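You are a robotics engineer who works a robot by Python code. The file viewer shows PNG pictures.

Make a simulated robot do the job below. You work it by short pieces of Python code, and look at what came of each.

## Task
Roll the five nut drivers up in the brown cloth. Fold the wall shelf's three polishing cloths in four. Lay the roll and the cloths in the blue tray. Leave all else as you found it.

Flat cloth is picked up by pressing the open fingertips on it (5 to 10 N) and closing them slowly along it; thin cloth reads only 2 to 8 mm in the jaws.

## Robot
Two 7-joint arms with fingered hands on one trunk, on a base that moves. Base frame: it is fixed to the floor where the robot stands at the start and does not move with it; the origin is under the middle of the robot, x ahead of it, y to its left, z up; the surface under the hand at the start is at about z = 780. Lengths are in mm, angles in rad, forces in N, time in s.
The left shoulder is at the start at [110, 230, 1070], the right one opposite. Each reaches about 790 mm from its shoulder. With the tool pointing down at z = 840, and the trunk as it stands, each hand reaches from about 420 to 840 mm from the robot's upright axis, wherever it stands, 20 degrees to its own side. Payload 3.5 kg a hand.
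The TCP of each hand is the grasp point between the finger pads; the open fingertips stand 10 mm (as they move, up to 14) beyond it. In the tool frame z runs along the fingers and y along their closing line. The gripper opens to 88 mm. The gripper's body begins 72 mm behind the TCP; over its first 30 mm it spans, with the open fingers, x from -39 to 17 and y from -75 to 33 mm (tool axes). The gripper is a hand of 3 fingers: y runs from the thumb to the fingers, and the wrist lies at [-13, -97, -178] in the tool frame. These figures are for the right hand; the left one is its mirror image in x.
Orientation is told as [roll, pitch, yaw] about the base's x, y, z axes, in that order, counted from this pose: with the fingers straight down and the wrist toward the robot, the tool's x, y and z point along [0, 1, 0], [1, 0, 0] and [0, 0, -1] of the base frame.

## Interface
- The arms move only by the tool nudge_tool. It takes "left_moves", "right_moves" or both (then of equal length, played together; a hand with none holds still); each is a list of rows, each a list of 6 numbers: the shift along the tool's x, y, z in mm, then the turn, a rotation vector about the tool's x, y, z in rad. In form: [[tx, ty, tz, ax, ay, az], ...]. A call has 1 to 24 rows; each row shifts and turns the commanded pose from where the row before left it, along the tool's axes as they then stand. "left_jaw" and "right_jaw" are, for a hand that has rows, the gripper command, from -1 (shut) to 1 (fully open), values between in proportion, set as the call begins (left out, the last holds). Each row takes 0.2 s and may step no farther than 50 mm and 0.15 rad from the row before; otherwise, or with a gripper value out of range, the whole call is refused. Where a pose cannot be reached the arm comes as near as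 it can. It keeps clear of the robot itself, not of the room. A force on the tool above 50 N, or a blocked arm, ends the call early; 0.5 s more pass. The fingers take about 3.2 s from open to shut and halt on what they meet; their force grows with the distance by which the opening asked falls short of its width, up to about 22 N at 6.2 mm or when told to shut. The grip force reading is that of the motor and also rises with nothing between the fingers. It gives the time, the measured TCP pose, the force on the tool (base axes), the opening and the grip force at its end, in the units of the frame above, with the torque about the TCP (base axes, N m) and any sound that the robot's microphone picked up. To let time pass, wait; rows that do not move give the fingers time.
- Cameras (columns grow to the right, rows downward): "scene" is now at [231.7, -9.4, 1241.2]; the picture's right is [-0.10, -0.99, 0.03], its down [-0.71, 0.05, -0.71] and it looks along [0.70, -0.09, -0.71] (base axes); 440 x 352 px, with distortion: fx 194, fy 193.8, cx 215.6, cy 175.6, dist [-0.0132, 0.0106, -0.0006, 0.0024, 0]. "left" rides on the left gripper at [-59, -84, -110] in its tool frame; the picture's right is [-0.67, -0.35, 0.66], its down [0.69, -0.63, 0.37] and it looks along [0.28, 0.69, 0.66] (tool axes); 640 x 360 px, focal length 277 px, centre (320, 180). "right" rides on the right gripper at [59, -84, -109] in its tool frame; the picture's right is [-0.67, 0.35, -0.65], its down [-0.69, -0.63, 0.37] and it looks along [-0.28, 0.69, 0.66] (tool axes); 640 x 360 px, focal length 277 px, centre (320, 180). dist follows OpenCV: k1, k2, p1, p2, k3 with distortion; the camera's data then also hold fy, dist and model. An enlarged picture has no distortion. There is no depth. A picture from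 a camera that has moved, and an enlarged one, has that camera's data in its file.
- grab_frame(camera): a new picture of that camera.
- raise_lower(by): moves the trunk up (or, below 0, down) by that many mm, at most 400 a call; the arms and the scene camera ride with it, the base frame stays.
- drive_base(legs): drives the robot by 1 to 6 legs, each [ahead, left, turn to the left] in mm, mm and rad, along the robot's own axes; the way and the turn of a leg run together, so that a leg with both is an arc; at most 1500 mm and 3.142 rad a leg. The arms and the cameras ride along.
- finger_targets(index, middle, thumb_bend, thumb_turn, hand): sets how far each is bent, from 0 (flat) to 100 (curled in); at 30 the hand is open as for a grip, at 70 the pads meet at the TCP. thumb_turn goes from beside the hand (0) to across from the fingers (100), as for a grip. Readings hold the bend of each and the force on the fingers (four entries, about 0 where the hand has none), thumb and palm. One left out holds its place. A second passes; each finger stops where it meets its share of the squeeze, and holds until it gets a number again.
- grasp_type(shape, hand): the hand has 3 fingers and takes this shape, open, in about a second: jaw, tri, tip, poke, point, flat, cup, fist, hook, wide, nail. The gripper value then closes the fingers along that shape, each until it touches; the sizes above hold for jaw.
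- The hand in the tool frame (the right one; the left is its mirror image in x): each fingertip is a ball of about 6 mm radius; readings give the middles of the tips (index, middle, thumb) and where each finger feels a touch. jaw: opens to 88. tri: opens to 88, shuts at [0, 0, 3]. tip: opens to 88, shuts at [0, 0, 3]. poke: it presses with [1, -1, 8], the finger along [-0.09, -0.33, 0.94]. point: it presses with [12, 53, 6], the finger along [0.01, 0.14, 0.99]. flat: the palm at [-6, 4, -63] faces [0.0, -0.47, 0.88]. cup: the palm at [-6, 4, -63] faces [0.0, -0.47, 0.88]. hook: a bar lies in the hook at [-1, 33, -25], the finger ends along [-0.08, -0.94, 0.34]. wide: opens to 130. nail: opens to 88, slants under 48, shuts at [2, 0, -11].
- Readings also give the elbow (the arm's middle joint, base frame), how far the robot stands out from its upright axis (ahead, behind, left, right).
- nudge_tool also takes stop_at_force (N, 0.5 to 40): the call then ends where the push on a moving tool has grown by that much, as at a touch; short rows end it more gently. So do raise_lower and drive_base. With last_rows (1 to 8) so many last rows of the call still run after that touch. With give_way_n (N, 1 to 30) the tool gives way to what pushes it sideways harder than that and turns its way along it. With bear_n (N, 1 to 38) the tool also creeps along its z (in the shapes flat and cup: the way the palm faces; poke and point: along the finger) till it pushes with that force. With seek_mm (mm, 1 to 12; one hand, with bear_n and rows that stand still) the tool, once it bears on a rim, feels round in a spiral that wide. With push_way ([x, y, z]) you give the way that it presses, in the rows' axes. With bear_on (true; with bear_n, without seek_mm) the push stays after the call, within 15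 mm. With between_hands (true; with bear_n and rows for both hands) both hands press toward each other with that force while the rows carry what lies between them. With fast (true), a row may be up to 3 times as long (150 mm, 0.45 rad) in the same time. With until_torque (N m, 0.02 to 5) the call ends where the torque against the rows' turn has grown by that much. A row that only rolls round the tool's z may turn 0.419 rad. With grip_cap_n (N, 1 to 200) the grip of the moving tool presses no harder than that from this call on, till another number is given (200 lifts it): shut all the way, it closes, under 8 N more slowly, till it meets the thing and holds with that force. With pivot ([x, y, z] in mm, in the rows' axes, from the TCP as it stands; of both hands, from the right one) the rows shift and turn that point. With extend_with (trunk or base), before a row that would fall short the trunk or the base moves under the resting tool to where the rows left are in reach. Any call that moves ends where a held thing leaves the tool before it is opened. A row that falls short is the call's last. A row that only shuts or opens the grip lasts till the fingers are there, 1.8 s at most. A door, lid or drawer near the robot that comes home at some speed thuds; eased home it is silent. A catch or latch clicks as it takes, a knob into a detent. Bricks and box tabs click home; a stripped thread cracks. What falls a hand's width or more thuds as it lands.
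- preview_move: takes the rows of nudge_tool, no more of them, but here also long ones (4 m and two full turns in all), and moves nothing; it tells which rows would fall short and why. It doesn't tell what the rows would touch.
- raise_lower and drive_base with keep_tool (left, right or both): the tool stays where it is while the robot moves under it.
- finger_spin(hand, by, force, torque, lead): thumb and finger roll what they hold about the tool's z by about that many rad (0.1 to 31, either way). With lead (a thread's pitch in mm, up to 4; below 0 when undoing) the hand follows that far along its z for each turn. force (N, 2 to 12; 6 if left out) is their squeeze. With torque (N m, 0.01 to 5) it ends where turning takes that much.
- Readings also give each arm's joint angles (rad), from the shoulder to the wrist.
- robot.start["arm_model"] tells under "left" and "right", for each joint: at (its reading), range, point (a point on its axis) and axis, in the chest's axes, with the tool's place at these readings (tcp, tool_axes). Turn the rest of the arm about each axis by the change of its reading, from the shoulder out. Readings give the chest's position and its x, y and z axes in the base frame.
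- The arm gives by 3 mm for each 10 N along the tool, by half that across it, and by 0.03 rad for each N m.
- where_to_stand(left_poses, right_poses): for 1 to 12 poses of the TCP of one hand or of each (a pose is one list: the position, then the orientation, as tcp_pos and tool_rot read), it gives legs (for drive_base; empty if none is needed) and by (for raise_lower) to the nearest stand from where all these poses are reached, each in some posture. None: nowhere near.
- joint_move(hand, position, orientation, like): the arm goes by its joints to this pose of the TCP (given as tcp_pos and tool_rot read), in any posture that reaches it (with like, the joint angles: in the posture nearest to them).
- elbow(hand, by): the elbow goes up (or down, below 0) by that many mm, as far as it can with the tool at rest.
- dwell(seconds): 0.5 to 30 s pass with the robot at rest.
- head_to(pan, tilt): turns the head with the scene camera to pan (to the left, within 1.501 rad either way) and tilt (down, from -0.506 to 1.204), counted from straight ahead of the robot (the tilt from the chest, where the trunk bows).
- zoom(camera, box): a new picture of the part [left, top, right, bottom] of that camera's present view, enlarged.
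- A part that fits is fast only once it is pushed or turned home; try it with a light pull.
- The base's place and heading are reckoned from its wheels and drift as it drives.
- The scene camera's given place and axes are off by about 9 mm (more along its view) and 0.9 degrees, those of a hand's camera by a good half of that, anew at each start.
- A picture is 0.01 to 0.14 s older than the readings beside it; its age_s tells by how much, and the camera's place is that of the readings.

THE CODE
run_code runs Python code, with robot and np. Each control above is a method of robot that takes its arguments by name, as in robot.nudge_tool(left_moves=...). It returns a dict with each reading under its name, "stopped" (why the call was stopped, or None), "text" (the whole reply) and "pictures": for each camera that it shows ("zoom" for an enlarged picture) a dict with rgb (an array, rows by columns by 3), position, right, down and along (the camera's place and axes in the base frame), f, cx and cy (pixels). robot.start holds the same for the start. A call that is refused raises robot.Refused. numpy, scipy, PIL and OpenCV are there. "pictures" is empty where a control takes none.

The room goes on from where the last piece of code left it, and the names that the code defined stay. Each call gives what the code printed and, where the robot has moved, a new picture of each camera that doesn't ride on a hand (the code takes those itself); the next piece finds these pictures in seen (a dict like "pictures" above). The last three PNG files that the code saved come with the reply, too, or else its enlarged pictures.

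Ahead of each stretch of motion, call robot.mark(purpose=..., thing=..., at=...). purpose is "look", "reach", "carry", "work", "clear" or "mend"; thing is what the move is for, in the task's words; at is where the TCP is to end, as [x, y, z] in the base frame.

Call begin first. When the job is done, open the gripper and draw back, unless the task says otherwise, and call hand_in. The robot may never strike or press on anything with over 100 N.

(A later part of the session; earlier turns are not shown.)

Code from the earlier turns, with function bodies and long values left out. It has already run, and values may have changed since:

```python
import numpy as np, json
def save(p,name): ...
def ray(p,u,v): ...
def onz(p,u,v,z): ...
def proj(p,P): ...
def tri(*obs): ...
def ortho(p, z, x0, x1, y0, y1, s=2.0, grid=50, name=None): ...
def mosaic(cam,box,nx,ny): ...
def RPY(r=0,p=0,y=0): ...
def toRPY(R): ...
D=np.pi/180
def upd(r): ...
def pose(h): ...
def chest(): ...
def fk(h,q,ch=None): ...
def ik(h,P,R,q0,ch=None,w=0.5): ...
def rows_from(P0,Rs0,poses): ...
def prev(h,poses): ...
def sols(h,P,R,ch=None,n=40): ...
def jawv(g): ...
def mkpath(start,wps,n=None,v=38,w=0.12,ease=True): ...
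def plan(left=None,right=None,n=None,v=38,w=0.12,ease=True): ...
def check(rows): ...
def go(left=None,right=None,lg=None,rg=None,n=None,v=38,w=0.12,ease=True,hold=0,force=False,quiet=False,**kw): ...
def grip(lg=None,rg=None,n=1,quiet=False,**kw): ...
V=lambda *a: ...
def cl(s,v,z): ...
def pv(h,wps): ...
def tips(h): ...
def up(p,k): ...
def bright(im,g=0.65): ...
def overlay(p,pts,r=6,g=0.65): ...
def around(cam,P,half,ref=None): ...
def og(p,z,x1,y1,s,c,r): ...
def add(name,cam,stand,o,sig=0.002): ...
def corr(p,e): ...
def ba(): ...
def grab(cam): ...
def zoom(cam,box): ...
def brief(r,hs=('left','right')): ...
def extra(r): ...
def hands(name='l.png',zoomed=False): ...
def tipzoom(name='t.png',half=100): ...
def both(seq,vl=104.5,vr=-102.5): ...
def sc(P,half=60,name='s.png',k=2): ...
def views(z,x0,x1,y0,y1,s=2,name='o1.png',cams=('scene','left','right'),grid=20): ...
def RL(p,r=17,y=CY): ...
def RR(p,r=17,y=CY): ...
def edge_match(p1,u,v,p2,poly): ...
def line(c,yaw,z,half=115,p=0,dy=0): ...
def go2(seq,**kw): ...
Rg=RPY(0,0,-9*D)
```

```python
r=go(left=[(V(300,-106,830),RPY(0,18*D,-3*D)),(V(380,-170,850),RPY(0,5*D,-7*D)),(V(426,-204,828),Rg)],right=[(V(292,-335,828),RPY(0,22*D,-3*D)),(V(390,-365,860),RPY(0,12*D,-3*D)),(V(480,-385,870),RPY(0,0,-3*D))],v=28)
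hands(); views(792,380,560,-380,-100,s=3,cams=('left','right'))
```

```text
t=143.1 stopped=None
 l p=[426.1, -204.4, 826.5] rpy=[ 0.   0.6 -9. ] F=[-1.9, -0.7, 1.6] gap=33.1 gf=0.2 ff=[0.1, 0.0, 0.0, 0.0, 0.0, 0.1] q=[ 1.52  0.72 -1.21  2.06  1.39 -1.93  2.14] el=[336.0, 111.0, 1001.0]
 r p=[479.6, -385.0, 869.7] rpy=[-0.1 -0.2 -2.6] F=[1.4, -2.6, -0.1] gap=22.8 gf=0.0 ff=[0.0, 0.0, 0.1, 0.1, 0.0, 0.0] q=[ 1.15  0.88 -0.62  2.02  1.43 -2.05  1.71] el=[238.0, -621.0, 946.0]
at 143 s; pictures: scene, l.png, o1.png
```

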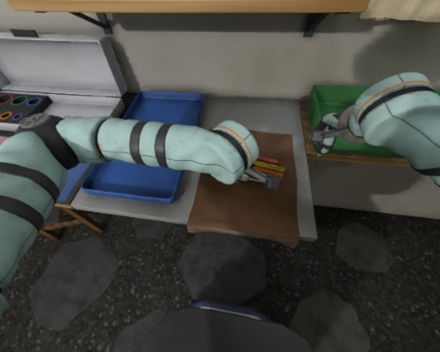

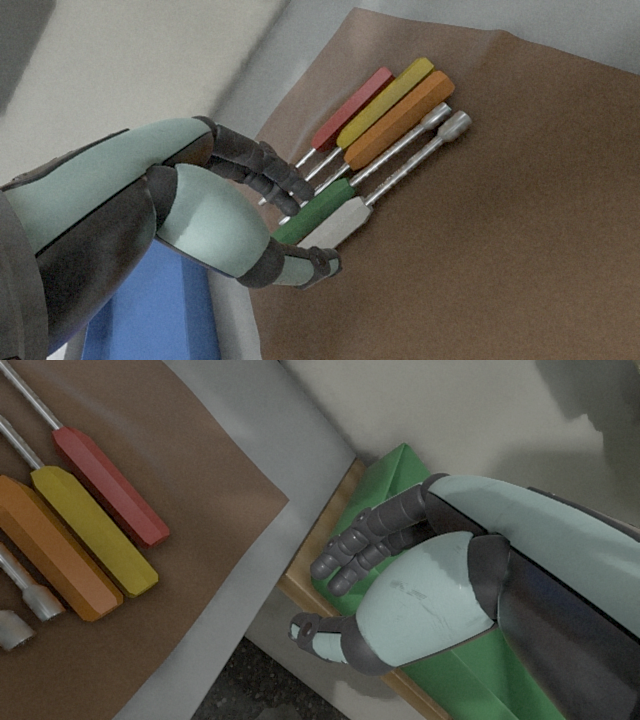

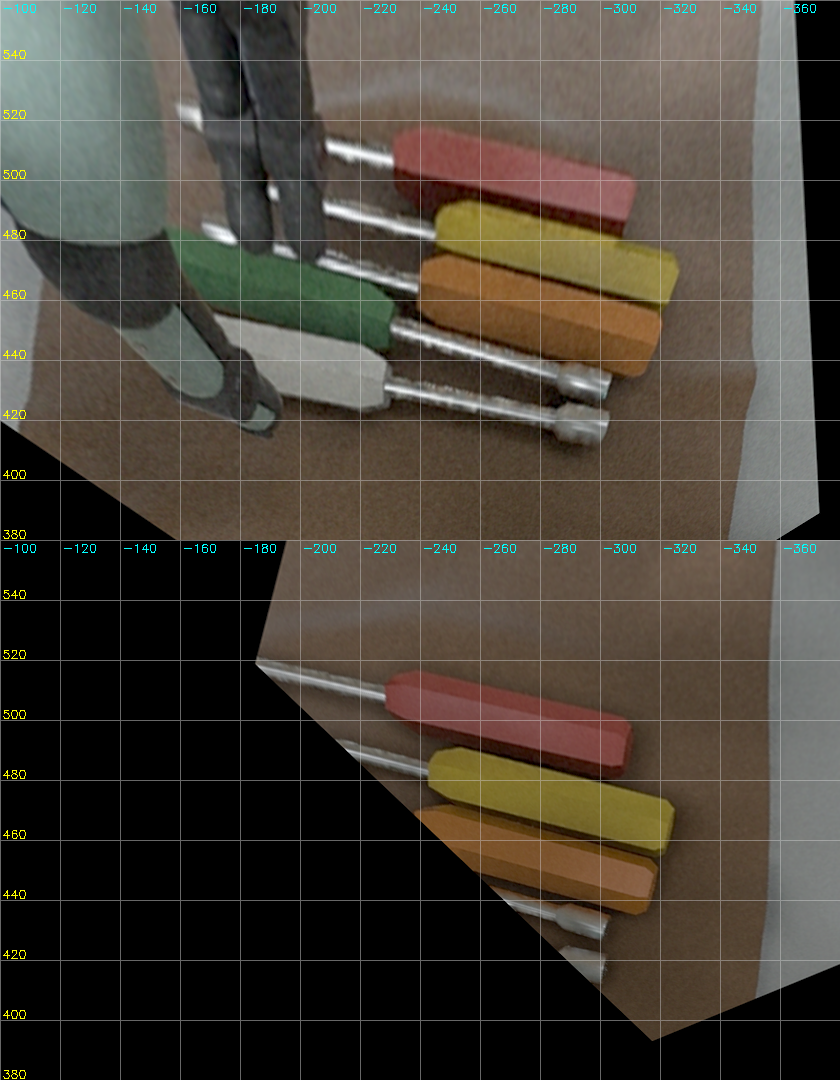

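```python
r=go(left=[(V(425,-203,806),Rg),(V(417,-202,798),Rg),(V(411,-201,794.5),Rg)],n=8,ease=False,stop_at_force=8)
if not r['stopped']: r=grip(lg=0)
hands(); views(792,380,560,-380,-100,s=3,cams=('left',))
```

```text
t=145.2 stopped=None
 l p=[411.4, -200.9, 794.3] rpy=[-0.2 -0.4 -9. ] F=[-0.3, -1.1, 1.4] gap=33.6 gf=0.1 ff=[0.1, 0.0, 0.0, 0.0, 0.1, 0.0] q=[ 1.44  0.71 -1.26  2.1   1.27 -1.92  2.19] el=[330.0, 115.0, 978.0]
 r p=[479.6, -384.9, 869.7] rpy=[ 0.  -0.1 -2.7] F=[1.6, -2.4, 0.0] gap=22.8 gf=0.0 ff=[0.0, 0.1, 0.0, 0.0, 0.1, 0.1] q=[ 1.15  0.88 -0.62  2.02  1.43 -2.05  1.71] el=[238.0, -621.0, 946.0]
>> left_mean force: [-0.58, -0.97, 1.83]
left_touch: [[-4.6, 8.1, 4.5], [9.9, 7.2, 2.8], [-0.1, -9.5, 2.5]]
right_mean force: [1.49, -2.51, 0.07]
t=147.5 stopped=None
 l p=[411.5, -200.8, 795.0] rpy=[-0.2 -0.4 -9. ] F=[-0.5, -1.4, 2.5] gap=10.5 gf=22.2 ff=[15.3, 6.1, 0.0, 0.0, 21.5, 0.0] q=[ 1.44  0.71 -1.26  2.1   1.27 -1.92  2.19] el=[330.0, 115.0, 978.0]
 r p=[479.5, -385.0, 869.7] rpy=[ 0.  -0.1 -2.6] F=[1.4, -2.6, 0.1] gap=22.8 gf=0.0 ff=[0.1, 0.0, 0.0, 0.1, 0.0, 0.1] q=[ 1.15  0.88 -0.62  2.02  1.43 -2.05  1.71] el=[238.0, -621.0, 946.0]
at 147 s; pictures: scene, l.png, o1.png
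```

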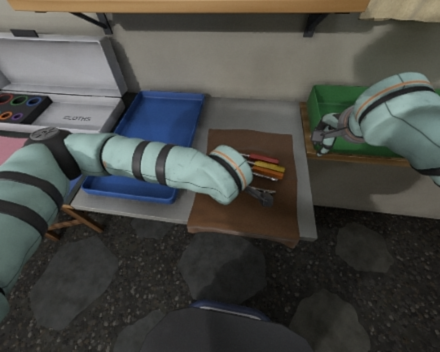

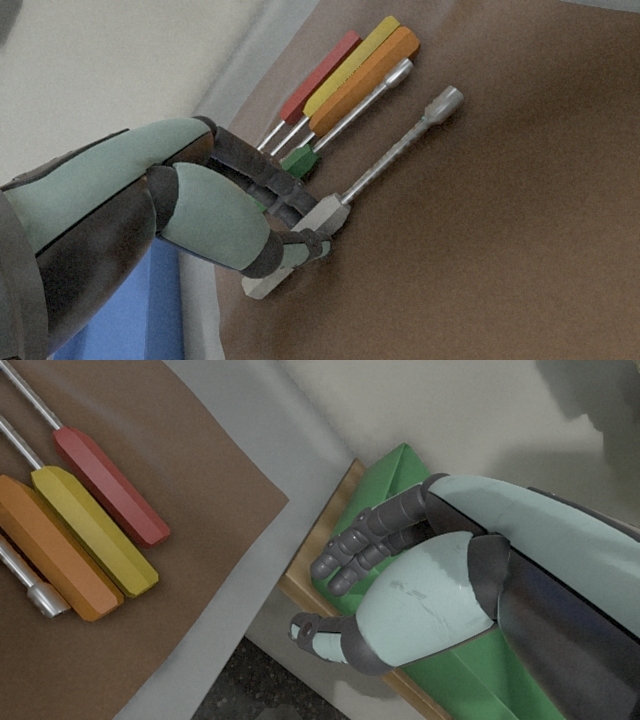

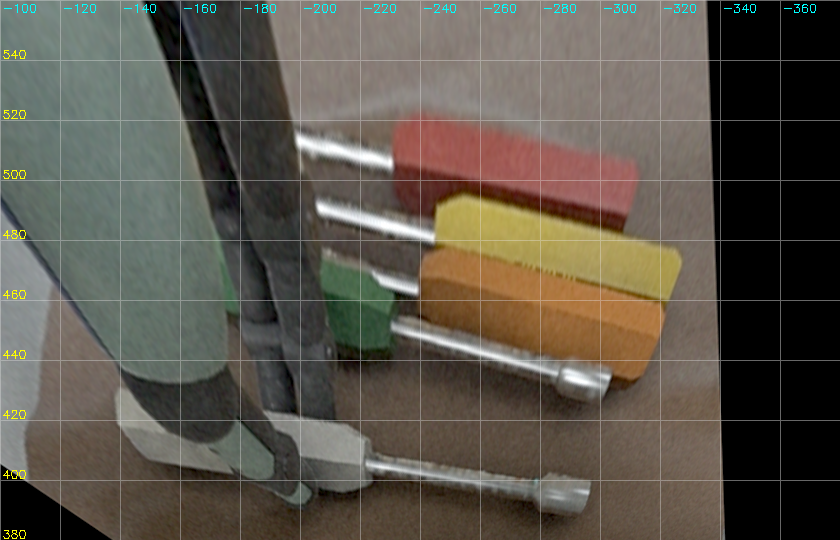

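```python
robot.mark(purpose='mend',thing='grey nut driver',at=[505,-202,804])
Rp=RPY(0,0,-14*D)
r=go(left=[(V(412,-201,826),Rg),(V(460,-202,834),RPY(0,0,-12*D)),(V(504,-202,825),Rp),(V(504.7,-202,804.5),Rp)],v=18)
views(800,420,560,-380,-100,s=3,cams=('left','right'),name='o2.png')
r=grip(lg=28,quiet=True)
robot.mark(purpose='mend',thing='green nut driver',at=[436,-200,795])
r=go(left=[(V(503,-202,832),Rp),(V(449,-203,828),Rp)],v=18)
hands(); views(794,400,560,-380,-100,s=3,cams=('left','right'))
```

```text
>> left_touch: [[-6.2, 7.5, 3.9], [9.4, 9.0, 4.2], [1.2, -11.1, 3.6]]
t=150.0 stopped=None
 l p=[505.0, -202.4, 803.7] rpy=[  0.2  -0.1 -14. ] F=[-1.4, -0.8, 0.7] gap=9.6 gf=21.8 ff=[14.6, 6.4, 0.0, 0.0, 21.0, 0.0] q=[ 1.44  0.69 -1.14  1.77  1.21 -1.62  1.69] el=[332.0, 110.0, 979.0]
 r p=[479.6, -385.0, 869.7] rpy=[ 0.  -0.1 -2.7] F=[1.3, -2.4, 0.2] gap=22.8 gf=0.1 ff=[0.1, 0.0, 0.0, 0.0, 0.0, 0.0] q=[ 1.15  0.88 -0.62  2.02  1.43 -2.05  1.71] el=[238.0, -621.0, 946.0]
>> left_mean force: [-1.26, -0.92, 0.14]
right_mean force: [1.39, -2.3, 0.18]
t=153.2 stopped=None
 l p=[449.2, -202.5, 828.6] rpy=[  0.1   0.2 -14. ] F=[-0.1, -1.2, 0.7] gap=25.3 gf=0.1 ff=[0.0, 0.1, 0.0, 0.1, 0.1, 0.0] q=[ 1.48  0.74 -1.15  2.    1.33 -1.81  1.92] el=[333.0, 120.0, 994.0]
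 r p=[479.6, -385.0, 869.7] rpy=[ 0.  -0.1 -2.7] F=[1.3, -2.2, 0.2] gap=22.8 gf=0.1 ff=[0.0, 0.1, 0.1, 0.1, 0.1, 0.0] q=[ 1.15  0.88 -0.62  2.02  1.43 -2.05  1.71] el=[238.0, -621.0, 946.0]
at 153 s; pictures: scene, o2.png, l.png, o1.png
```

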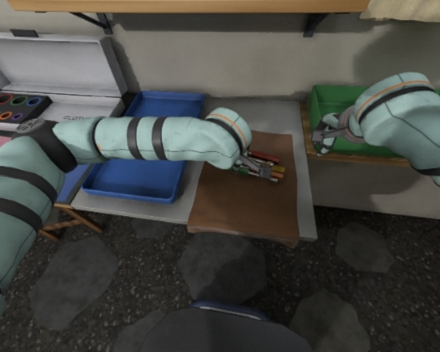

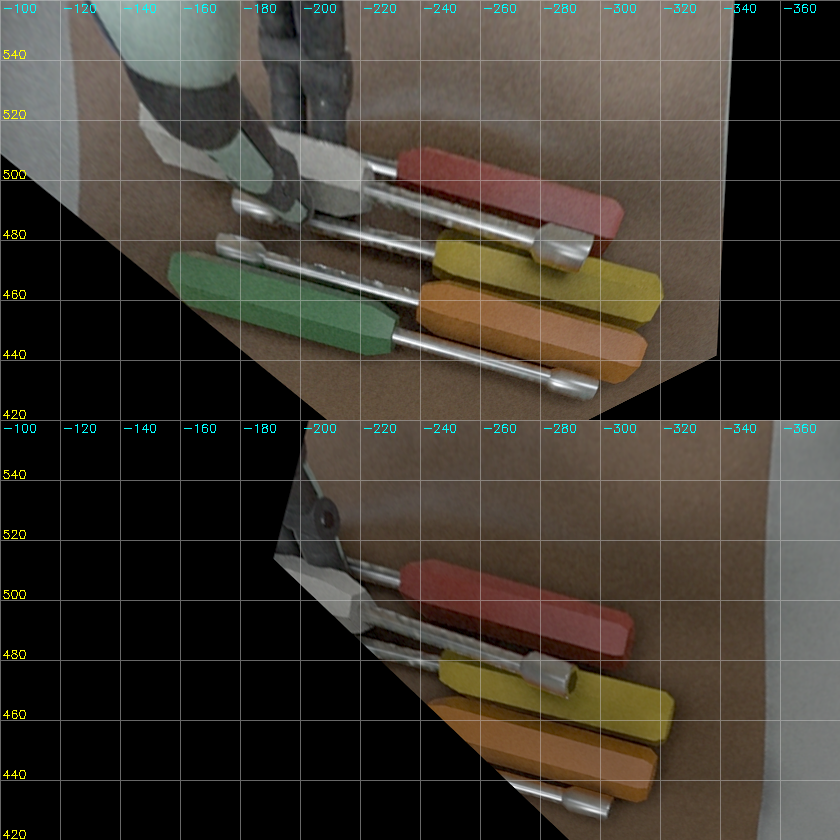

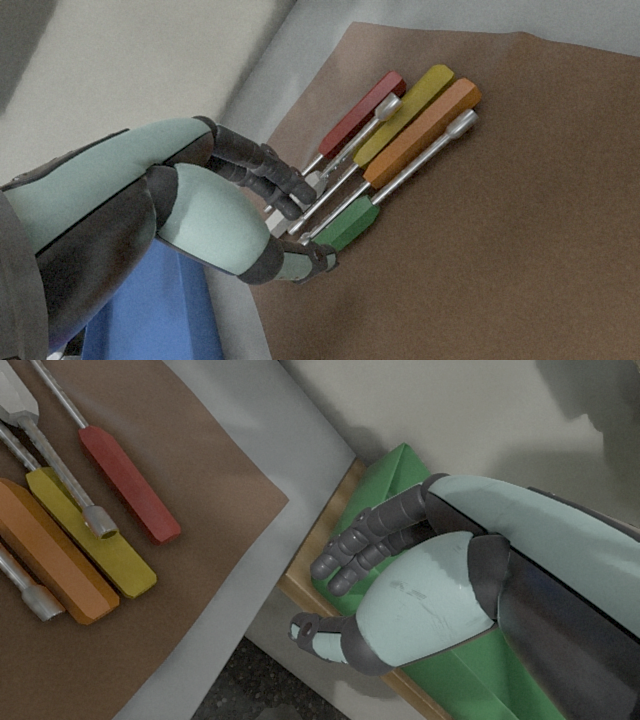

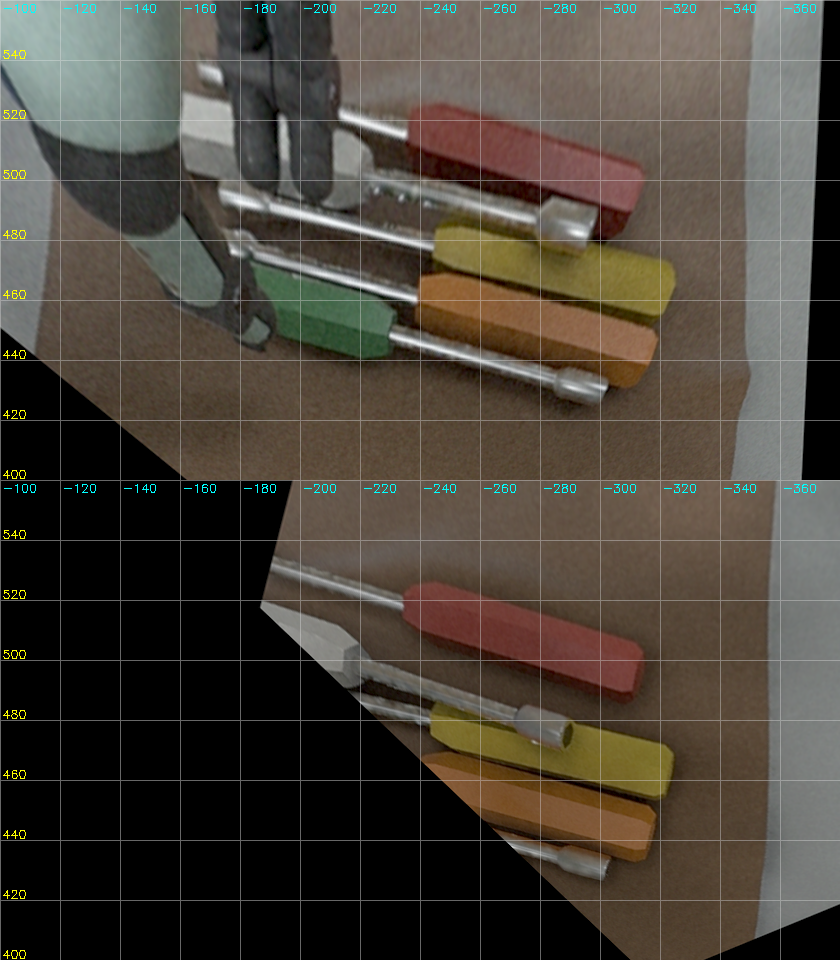

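```python
r=go(left=[(V(450,-204,804),Rp),(V(442,-202,797.5),Rp),(V(435,-200,794.3),Rp)],n=8,ease=False,stop_at_force=8)
if not r['stopped']: r=grip(lg=0)
hands(); views(792,400,560,-380,-100,s=3,cams=('left',))
```

```text
t=155.4 stopped=None
 l p=[434.9, -200.5, 794.3] rpy=[  0.1   0.3 -14. ] F=[-0.3, -1.9, 1.7] gap=25.3 gf=0.1 ff=[0.0, 0.0, 0.0, 0.0, 0.1, 0.0] q=[ 1.41  0.72 -1.19  2.02  1.23 -1.8   1.95] el=[326.0, 122.0, 971.0]
 r p=[479.6, -384.9, 869.7] rpy=[ 0.  -0.1 -2.7] F=[1.3, -2.3, 0.2] gap=22.8 gf=0.2 ff=[0.0, 0.1, 0.0, 0.0, 0.1, 0.1] q=[ 1.15  0.88 -0.62  2.02  1.43 -2.05  1.71] el=[238.0, -621.0, 946.0]
>> left_mean force: [-0.32, -1.83, 1.73]
left_touch: [[-5.2, 8.3, 4.5], [8.1, 8.3, 3.3], [0.5, -11.1, 3.3]]
right_mean force: [1.34, -2.35, 0.18]
t=156.8 stopped=None
 l p=[434.9, -200.7, 794.5] rpy=[  0.1   0.3 -14. ] F=[-0.3, -1.7, 2.4] gap=10.2 gf=22.1 ff=[15.0, 7.2, 0.0, 0.0, 22.0, 0.0] q=[ 1.41  0.72 -1.19  2.02  1.23 -1.79  1.95] el=[326.0, 122.0, 972.0]
 r p=[479.6, -384.9, 869.7] rpy=[ 0.  -0.1 -2.6] F=[1.3, -2.4, 0.1] gap=22.8 gf=0.1 ff=[0.0, 0.0, 0.0, 0.1, 0.1, 0.0] q=[ 1.15  0.88 -0.62  2.02  1.43 -2.05  1.71] el=[238.0, -621.0, 946.0]
at 157 s; pictures: scene, l.png, o1.png
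```

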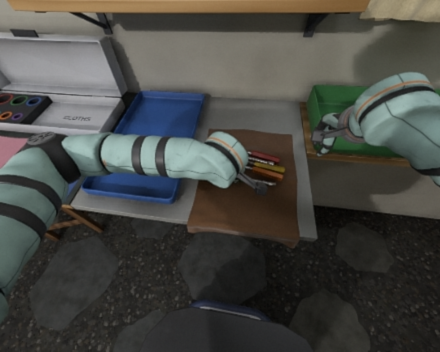

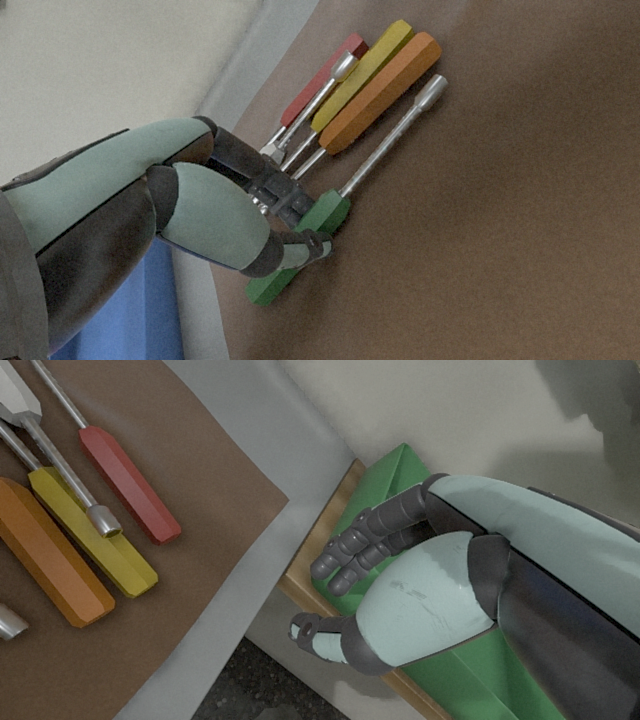

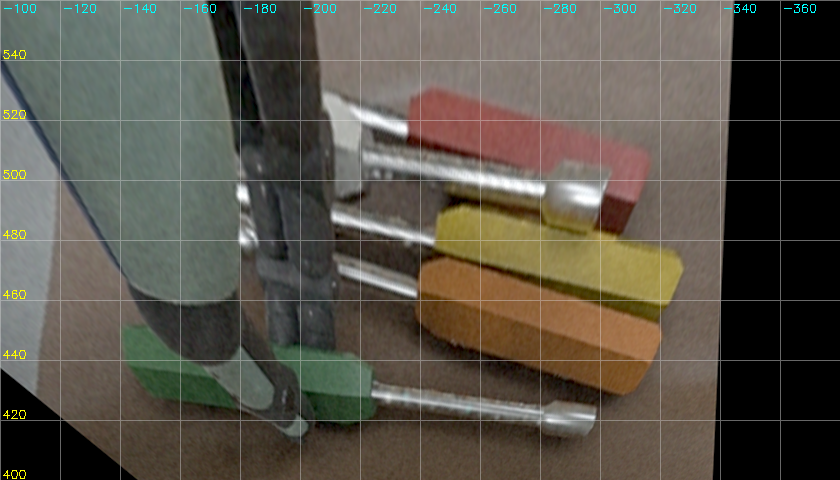

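```python
robot.mark(purpose='mend',thing='green nut driver',at=[480,-206,807])
Rq=RPY(0,-10*D,-20*D)
r=go(left=[(V(436,-201,826),Rp),(V(470,-205,830),RPY(0,-7*D,-18*D)),(V(480,-206,820),Rq),(V(480,-206,806.5),Rq)],v=14)
views(802,420,560,-380,-100,s=3,cams=('left','right'),name='o2.png')
r=grip(lg=24,quiet=True)
robot.mark(purpose='reach',thing='brown cloth',at=[598,-126,792])
r=go(left=[(V(478,-205,836),Rq),(V(545,-150,845),RPY(0,-4*D,-10*D)),(V(596,-124,822),RPY(0,0,-3*D))],right=[(V(510,-375,866),RPY(0,0,-3*D)),(V(555,-352,850),RPY(0,0,-3*D)),(V(588,-340,822),RPY(0,0,-3*D))],v=24,lg=20,rg=20)
hands(); views(790,420,660,-380,-80,s=1.7)
```

```text
>> left_touch: [[-4.7, 7.3, 4.0], [8.6, 7.3, 3.4], [1.1, -11.3, 3.7]]
t=159.1 stopped=None
 l p=[480.3, -205.8, 806.3] rpy=[ -0.3 -10.2 -20. ] F=[-2.2, -1.0, 1.3] gap=9.4 gf=22.0 ff=[15.8, 7.0, 0.0, 0.0, 22.7, 0.0] q=[ 1.35  0.75 -1.15  1.97  0.96 -1.56  1.72] el=[319.0, 135.0, 962.0]
 r p=[479.6, -384.9, 869.7] rpy=[ 0.  -0.1 -2.7] F=[1.8, -2.1, 0.4] gap=22.8 gf=0.2 ff=[0.0, 0.1, 0.0, 0.1, 0.0, 0.1] q=[ 1.15  0.88 -0.62  2.02  1.43 -2.05  1.71] el=[238.0, -621.0, 946.0]
>> left_mean force: [-1.96, -0.93, 1.33]
right_mean force: [1.67, -2.07, 0.24]
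t=162.8 stopped=None
 l p=[595.8, -123.9, 822.5] rpy=[-0.2  0.  -3. ] F=[-1.6, -0.3, 1.6] gap=21.3 gf=0.0 ff=[0.1, 0.0, 0.1, 0.0, 0.0, 0.0] q=[ 1.45  0.76 -1.05  1.5   1.25 -1.53  1.52] el=[329.0, 129.0, 994.0]
 r p=[588.7, -339.9, 822.2] rpy=[ 0.   0.  -3.1] F=[1.8, -1.8, -0.4] gap=22.8 gf=0.2 ff=[0.0, 0.1, 0.0, 0.0, 0.0, 0.0] q=[ 1.27  0.58 -0.7   1.46  1.11 -1.73  1.38] el=[282.0, -536.0, 933.0]
at 163 s; pictures: scene, o2.png, l.png, o1.png
```

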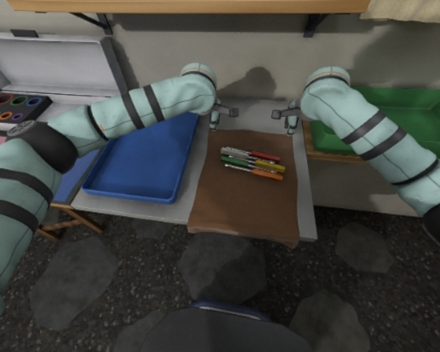

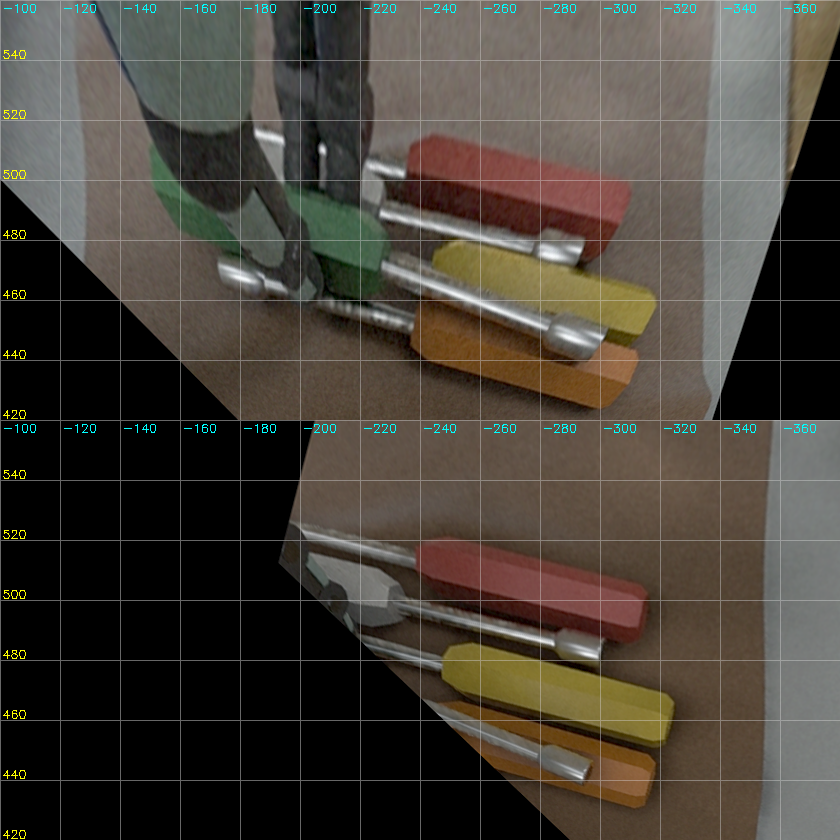

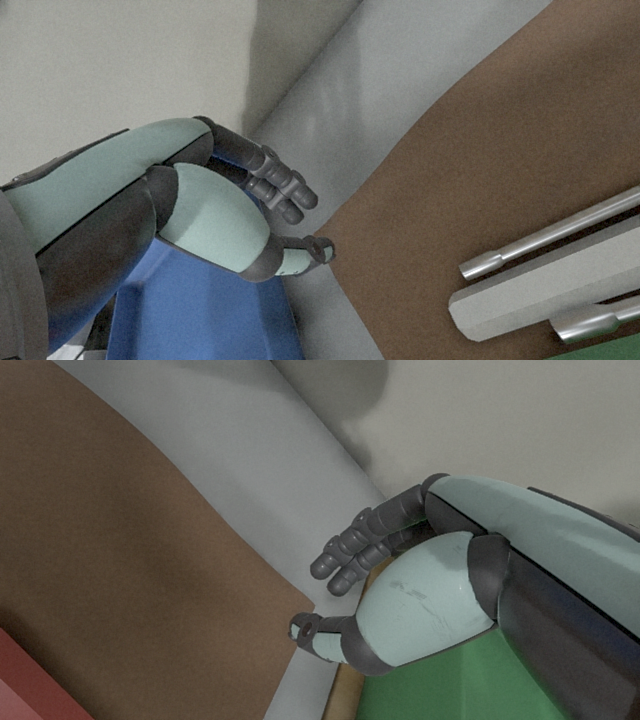

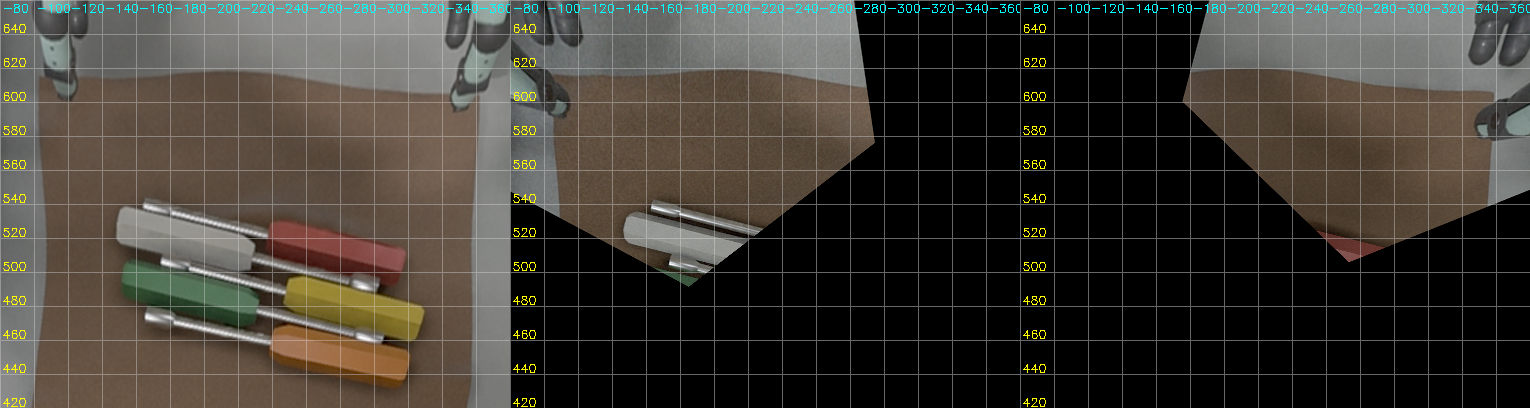

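```python
views(783,560,660,-380,-80,s=3.5,grid=10)
print(tips('left'),tips('right'))
```

```text
[[ 611.08 -130.41  819.32]
 [ 611.65 -115.62  819.37]
 [ 579.54 -122.76  821.  ]] [[ 604.95 -335.67  819.9 ]
 [ 604.78 -349.98  818.8 ]
 [ 571.45 -338.47  820.3 ]]
at 163 s; pictures: o1.png
```

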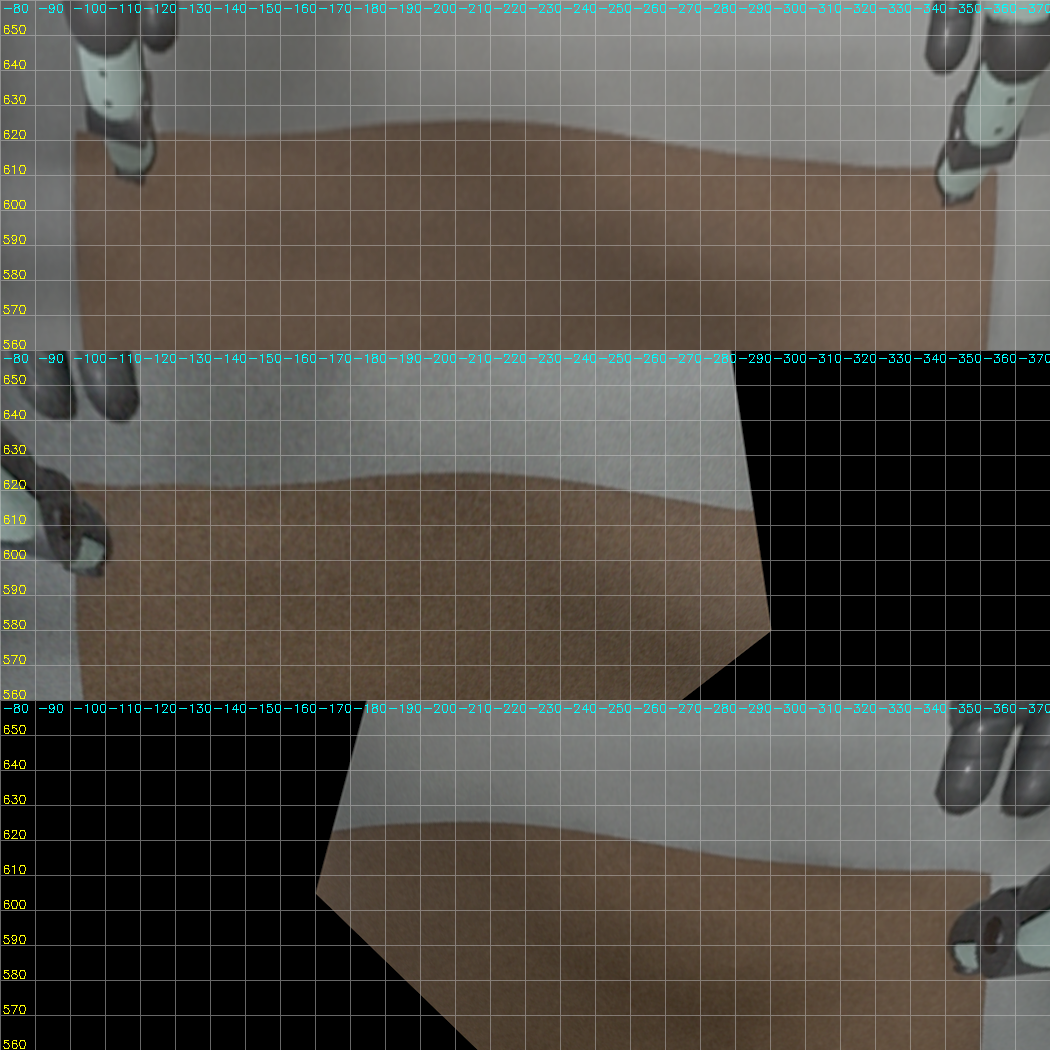

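```python
def pinch(hs,gap,shift=0,n=7,bear=6):
    a={h+'_moves':[[0]*6]*3 for h in hs}
    r=upd(robot.nudge_tool(**a,bear_n=bear)); 
    print('pressed',[(r[h+'_tcp_pos'],r[h+'_wrist_force'],r[h+'_finger_gap']) for h in hs])
    k=max(1,int(round(gap/5.5)))
    sh=shift if isinstance(shift,dict) else {h:shift for h in hs}
    a={h+'_moves':[[0,sh[h]/k,0,0,0,0]]*k+[[0]*6]*3 for h in hs}; a.update({h+'_jaw':-1 for h in hs})
    r=upd(robot.nudge_tool(**a,bear_n=bear)); print(extra(r)); print(brief(r,hs)); return r
Rf=RPY(0,0,-3*D)
r=go(left=[(V(605,-122,793),Rf)],right=[(V(594.5,-343,793),Rf)],n=4,quiet=True)
r=pinch(('left','right'),21,-6)
hands(); tipzoom();
```

```text
pressed [([605.2, -122.1, 791.0], [-0.3, -0.5, 2.4], 21.3), ([594.5, -342.8, 790.3], [0.7, -0.2, 3.5], 22.8)]
stopped in row 3 (right hand): the held thing left the tool; the commanded pose is now the measured one
t=166.2 stopped=stopped in row 3 (right hand): the held thing left the tool; the commanded pose is now the measured one
 l p=[604.1, -121.7, 790.9] rpy=[ 0.3  0.1 -3. ] F=[-0.7, -1.0, 2.6] gap=0.1 gf=0.1 ff=[0.1, 0.0, 0.0, 0.0, 0.0, 0.1] q=[ 1.42  0.72 -1.07  1.42  1.18 -1.45  1.47] el=[327.0, 122.0, 978.0]
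 r p=[593.2, -342.7, 790.4] rpy=[ 0.  -0.1 -3.1] F=[0.6, -1.7, 6.0] gap=1.3 gf=0.2 ff=[0.0, 0.1, 0.0, 0.1, 0.0, 0.0] q=[ 1.24  0.57 -0.72  1.4   1.03 -1.63  1.33] el=[276.0, -534.0, 921.0]
at 167 s; pictures: scene, l.png, t.png
```

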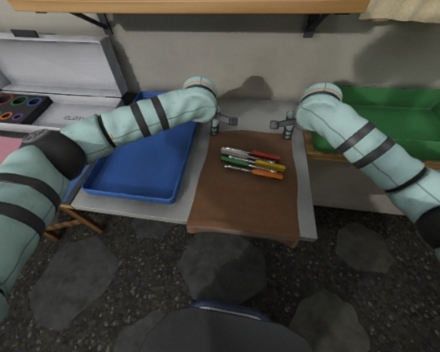

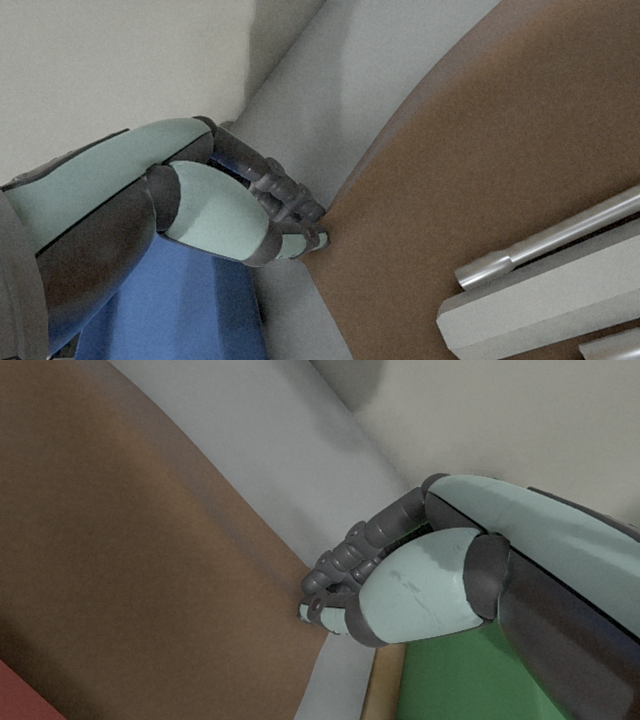

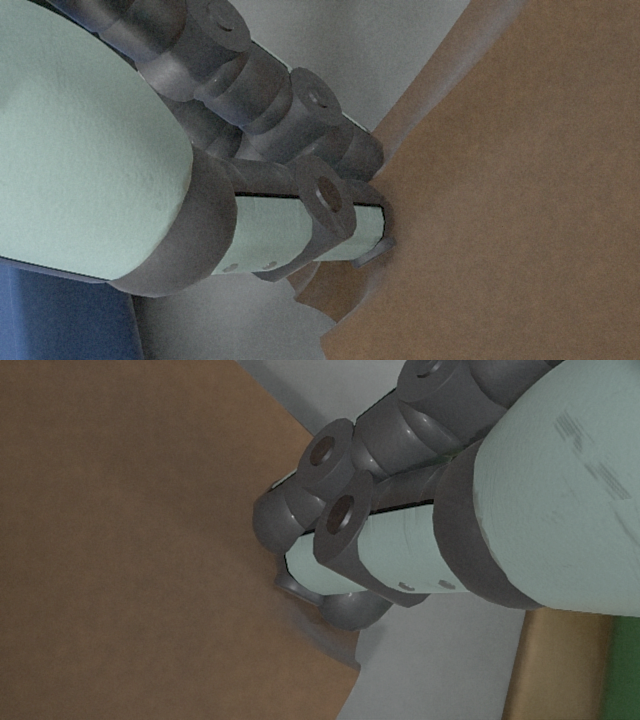

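```python
robot.mark(purpose='mend',thing='brown cloth',at=[598,-122,791])
r=go(left=[(V(600,-122,803),Rf)],right=[(V(590,-343,803),Rf)],n=2,quiet=True)
r=grip(lg=30,rg=30)
views(783,560,660,-380,-80,s=3.5,grid=10)
print(tips('left'),tips('right'))
```

```text
>> left_mean force: [-1.49, -1.51, 0.81]
right_mean force: [-0.18, -1.54, -0.86]
t=169.5 stopped=None
 l p=[599.7, -121.8, 802.4] rpy=[ 0.3  0.1 -3. ] F=[-1.6, -1.4, 0.7] gap=31.0 gf=0.0 ff=[0.0, 0.1, 0.0, 0.0, 0.1, 0.1] q=[ 1.42  0.74 -1.06  1.46  1.2  -1.49  1.49] el=[328.0, 126.0, 983.0]
 r p=[590.2, -343.5, 801.1] rpy=[ 0.  -0.1 -3.1] F=[-0.2, -1.5, -0.8] gap=31.9 gf=0.0 ff=[0.0, 0.1, 0.0, 0.1, 0.1, 0.0] q=[ 1.24  0.58 -0.71  1.44  1.06 -1.67  1.35] el=[277.0, -537.0, 924.0]
[[ 619.92 -127.54  799.04]
 [ 620.74 -113.77  799.1 ]
 [ 577.63 -120.54  800.54]] [[ 610.63 -340.    797.74]
 [ 610.45 -354.41  798.14]
 [ 568.51 -342.83  798.76]]
at 169 s; pictures: scene, o1.png
```

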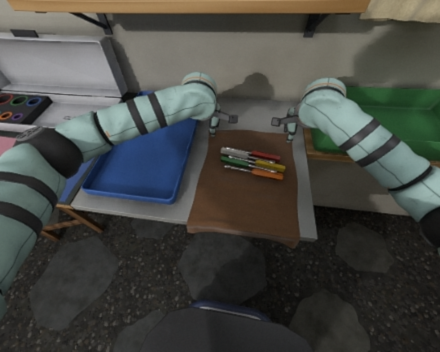

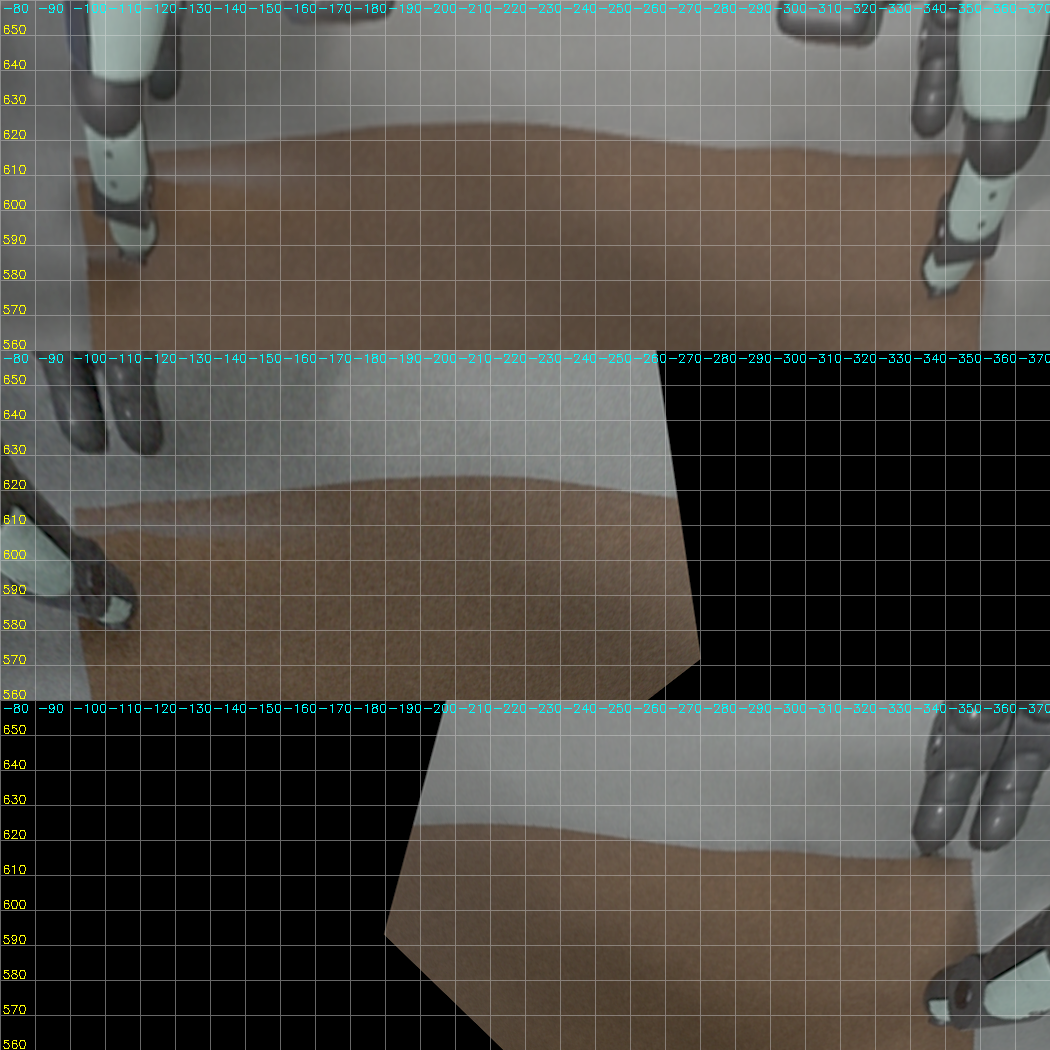

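```python
def pinch(hs,gap,shift=0,bear=7,n0=4):
    a={h+'_moves':[[0]*6]*n0 for h in hs}
    r=upd(robot.nudge_tool(**a,bear_n=bear)); 
    print('pressed',[(r[h+'_tcp_pos'],r[h+'_wrist_force'],r[h+'_finger_gap']) for h in hs])
    k=max(1,int(round(gap/5.5)))
    sh=shift if isinstance(shift,dict) else {h:shift for h in hs}
    a={h+'_moves':[[0,sh[h]/k,0,0,0,0]]*k+[[0]*6]*3 for h in hs}; a.update({h+'_jaw':-1 for h in hs})
    r=upd(robot.nudge_tool(**a,bear_n=bear)); print(extra(r)); print(brief(r,hs)); return r
r=go(left=[(V(593,-122,789.5),Rf)],right=[(V(591,-339,789.5),Rf)],n=3,quiet=True)
r=pinch(('left','right'),30,-6)
hands(); tipzoom();
```

```text
pressed [([593.4, -122.1, 790.7], [-1.3, -2.2, 2.3], 31.0), ([590.6, -338.3, 790.8], [-0.3, -1.5, 2.6], 30.6)]
left_mean force: [-1.09, -2.55, 7.53]
right_mean force: [-0.55, -0.66, 7.46]
t=173.5 stopped=None
 l p=[587.0, -122.2, 791.1] rpy=[-0.1 -0.4 -3. ] F=[-1.9, -2.0, 6.6] gap=0.0 gf=22.1 ff=[0.1, 0.0, 0.0, 0.0, 0.0, 0.1] q=[ 1.39  0.75 -1.06  1.51  1.16 -1.48  1.53] el=[323.0, 132.0, 974.0]
 r p=[584.6, -337.8, 791.8] rpy=[ 0.1 -0.2 -3.1] F=[-1.0, -0.6, 6.7] gap=0.0 gf=22.6 ff=[0.0, 0.0, 0.0, 0.1, 0.0, 0.0] q=[ 1.22  0.56 -0.72  1.44  1.03 -1.66  1.36] el=[274.0, -534.0, 917.0]
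at 174 s; pictures: scene, l.png, t.png
```

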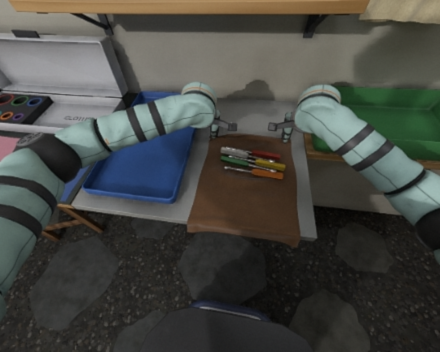

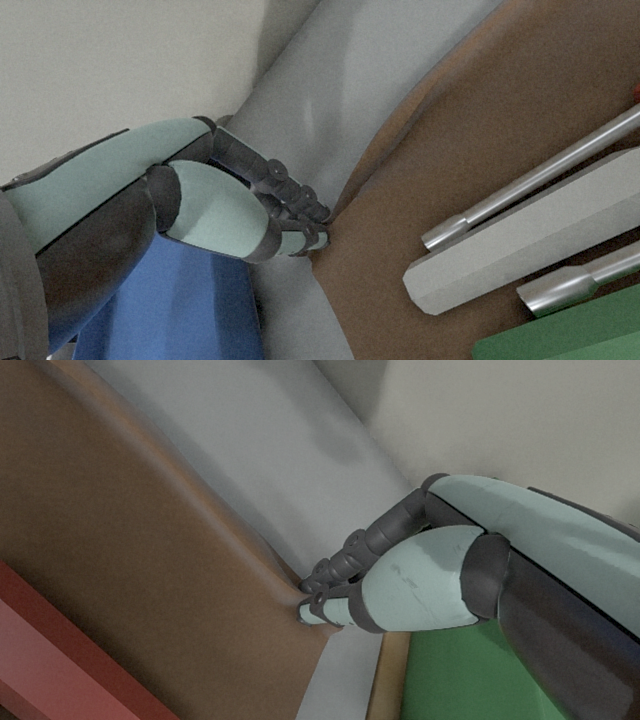

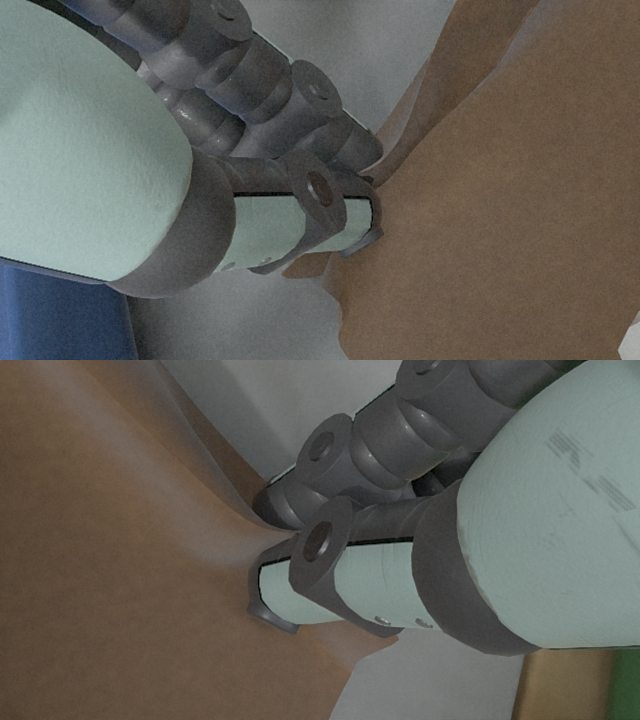

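```python
robot.mark(purpose='work',thing='brown cloth',at=[510,-122,810])
H=108.0
r=go2([line((610,-231.5),-1.5,797,H,0,-1.5),line((648,-234),-2.5,801,H,0,-0.5)],v=16,quiet=True)
r=go2([line((632,-233),-2.5,838,H,-5),line((595,-231),-2.5,858,H,-14),line((555,-229),-2.5,850,H,-22)],v=14)
hands(); sc(V(540,-230,800),65); views(792,440,680,-380,-80,s=1.7)
```

```text
t=179.7 stopped=None
 l p=[559.4, -121.2, 849.8] rpy=[  0.3 -21.7  -2.7] F=[-0.8, -1.1, 1.5] gap=0.0 gf=21.9 ff=[0.0, 0.0, 0.0, 0.0, 0.1, 0.0] q=[ 1.31  0.87 -1.05  1.92  0.81 -1.64  1.85] el=[306.0, 169.0, 971.0]
 r p=[549.3, -336.7, 850.2] rpy=[ -0.1 -22.   -2.3] F=[0.5, -1.7, -0.2] gap=0.0 gf=21.9 ff=[0.1, 0.0, 0.0, 0.0, 0.0, 0.0] q=[ 1.08  0.68 -0.72  1.9   0.7  -1.7   1.57] el=[243.0, -576.0, 897.0]
at 180 s; pictures: scene, l.png, s.png, o1.png
```

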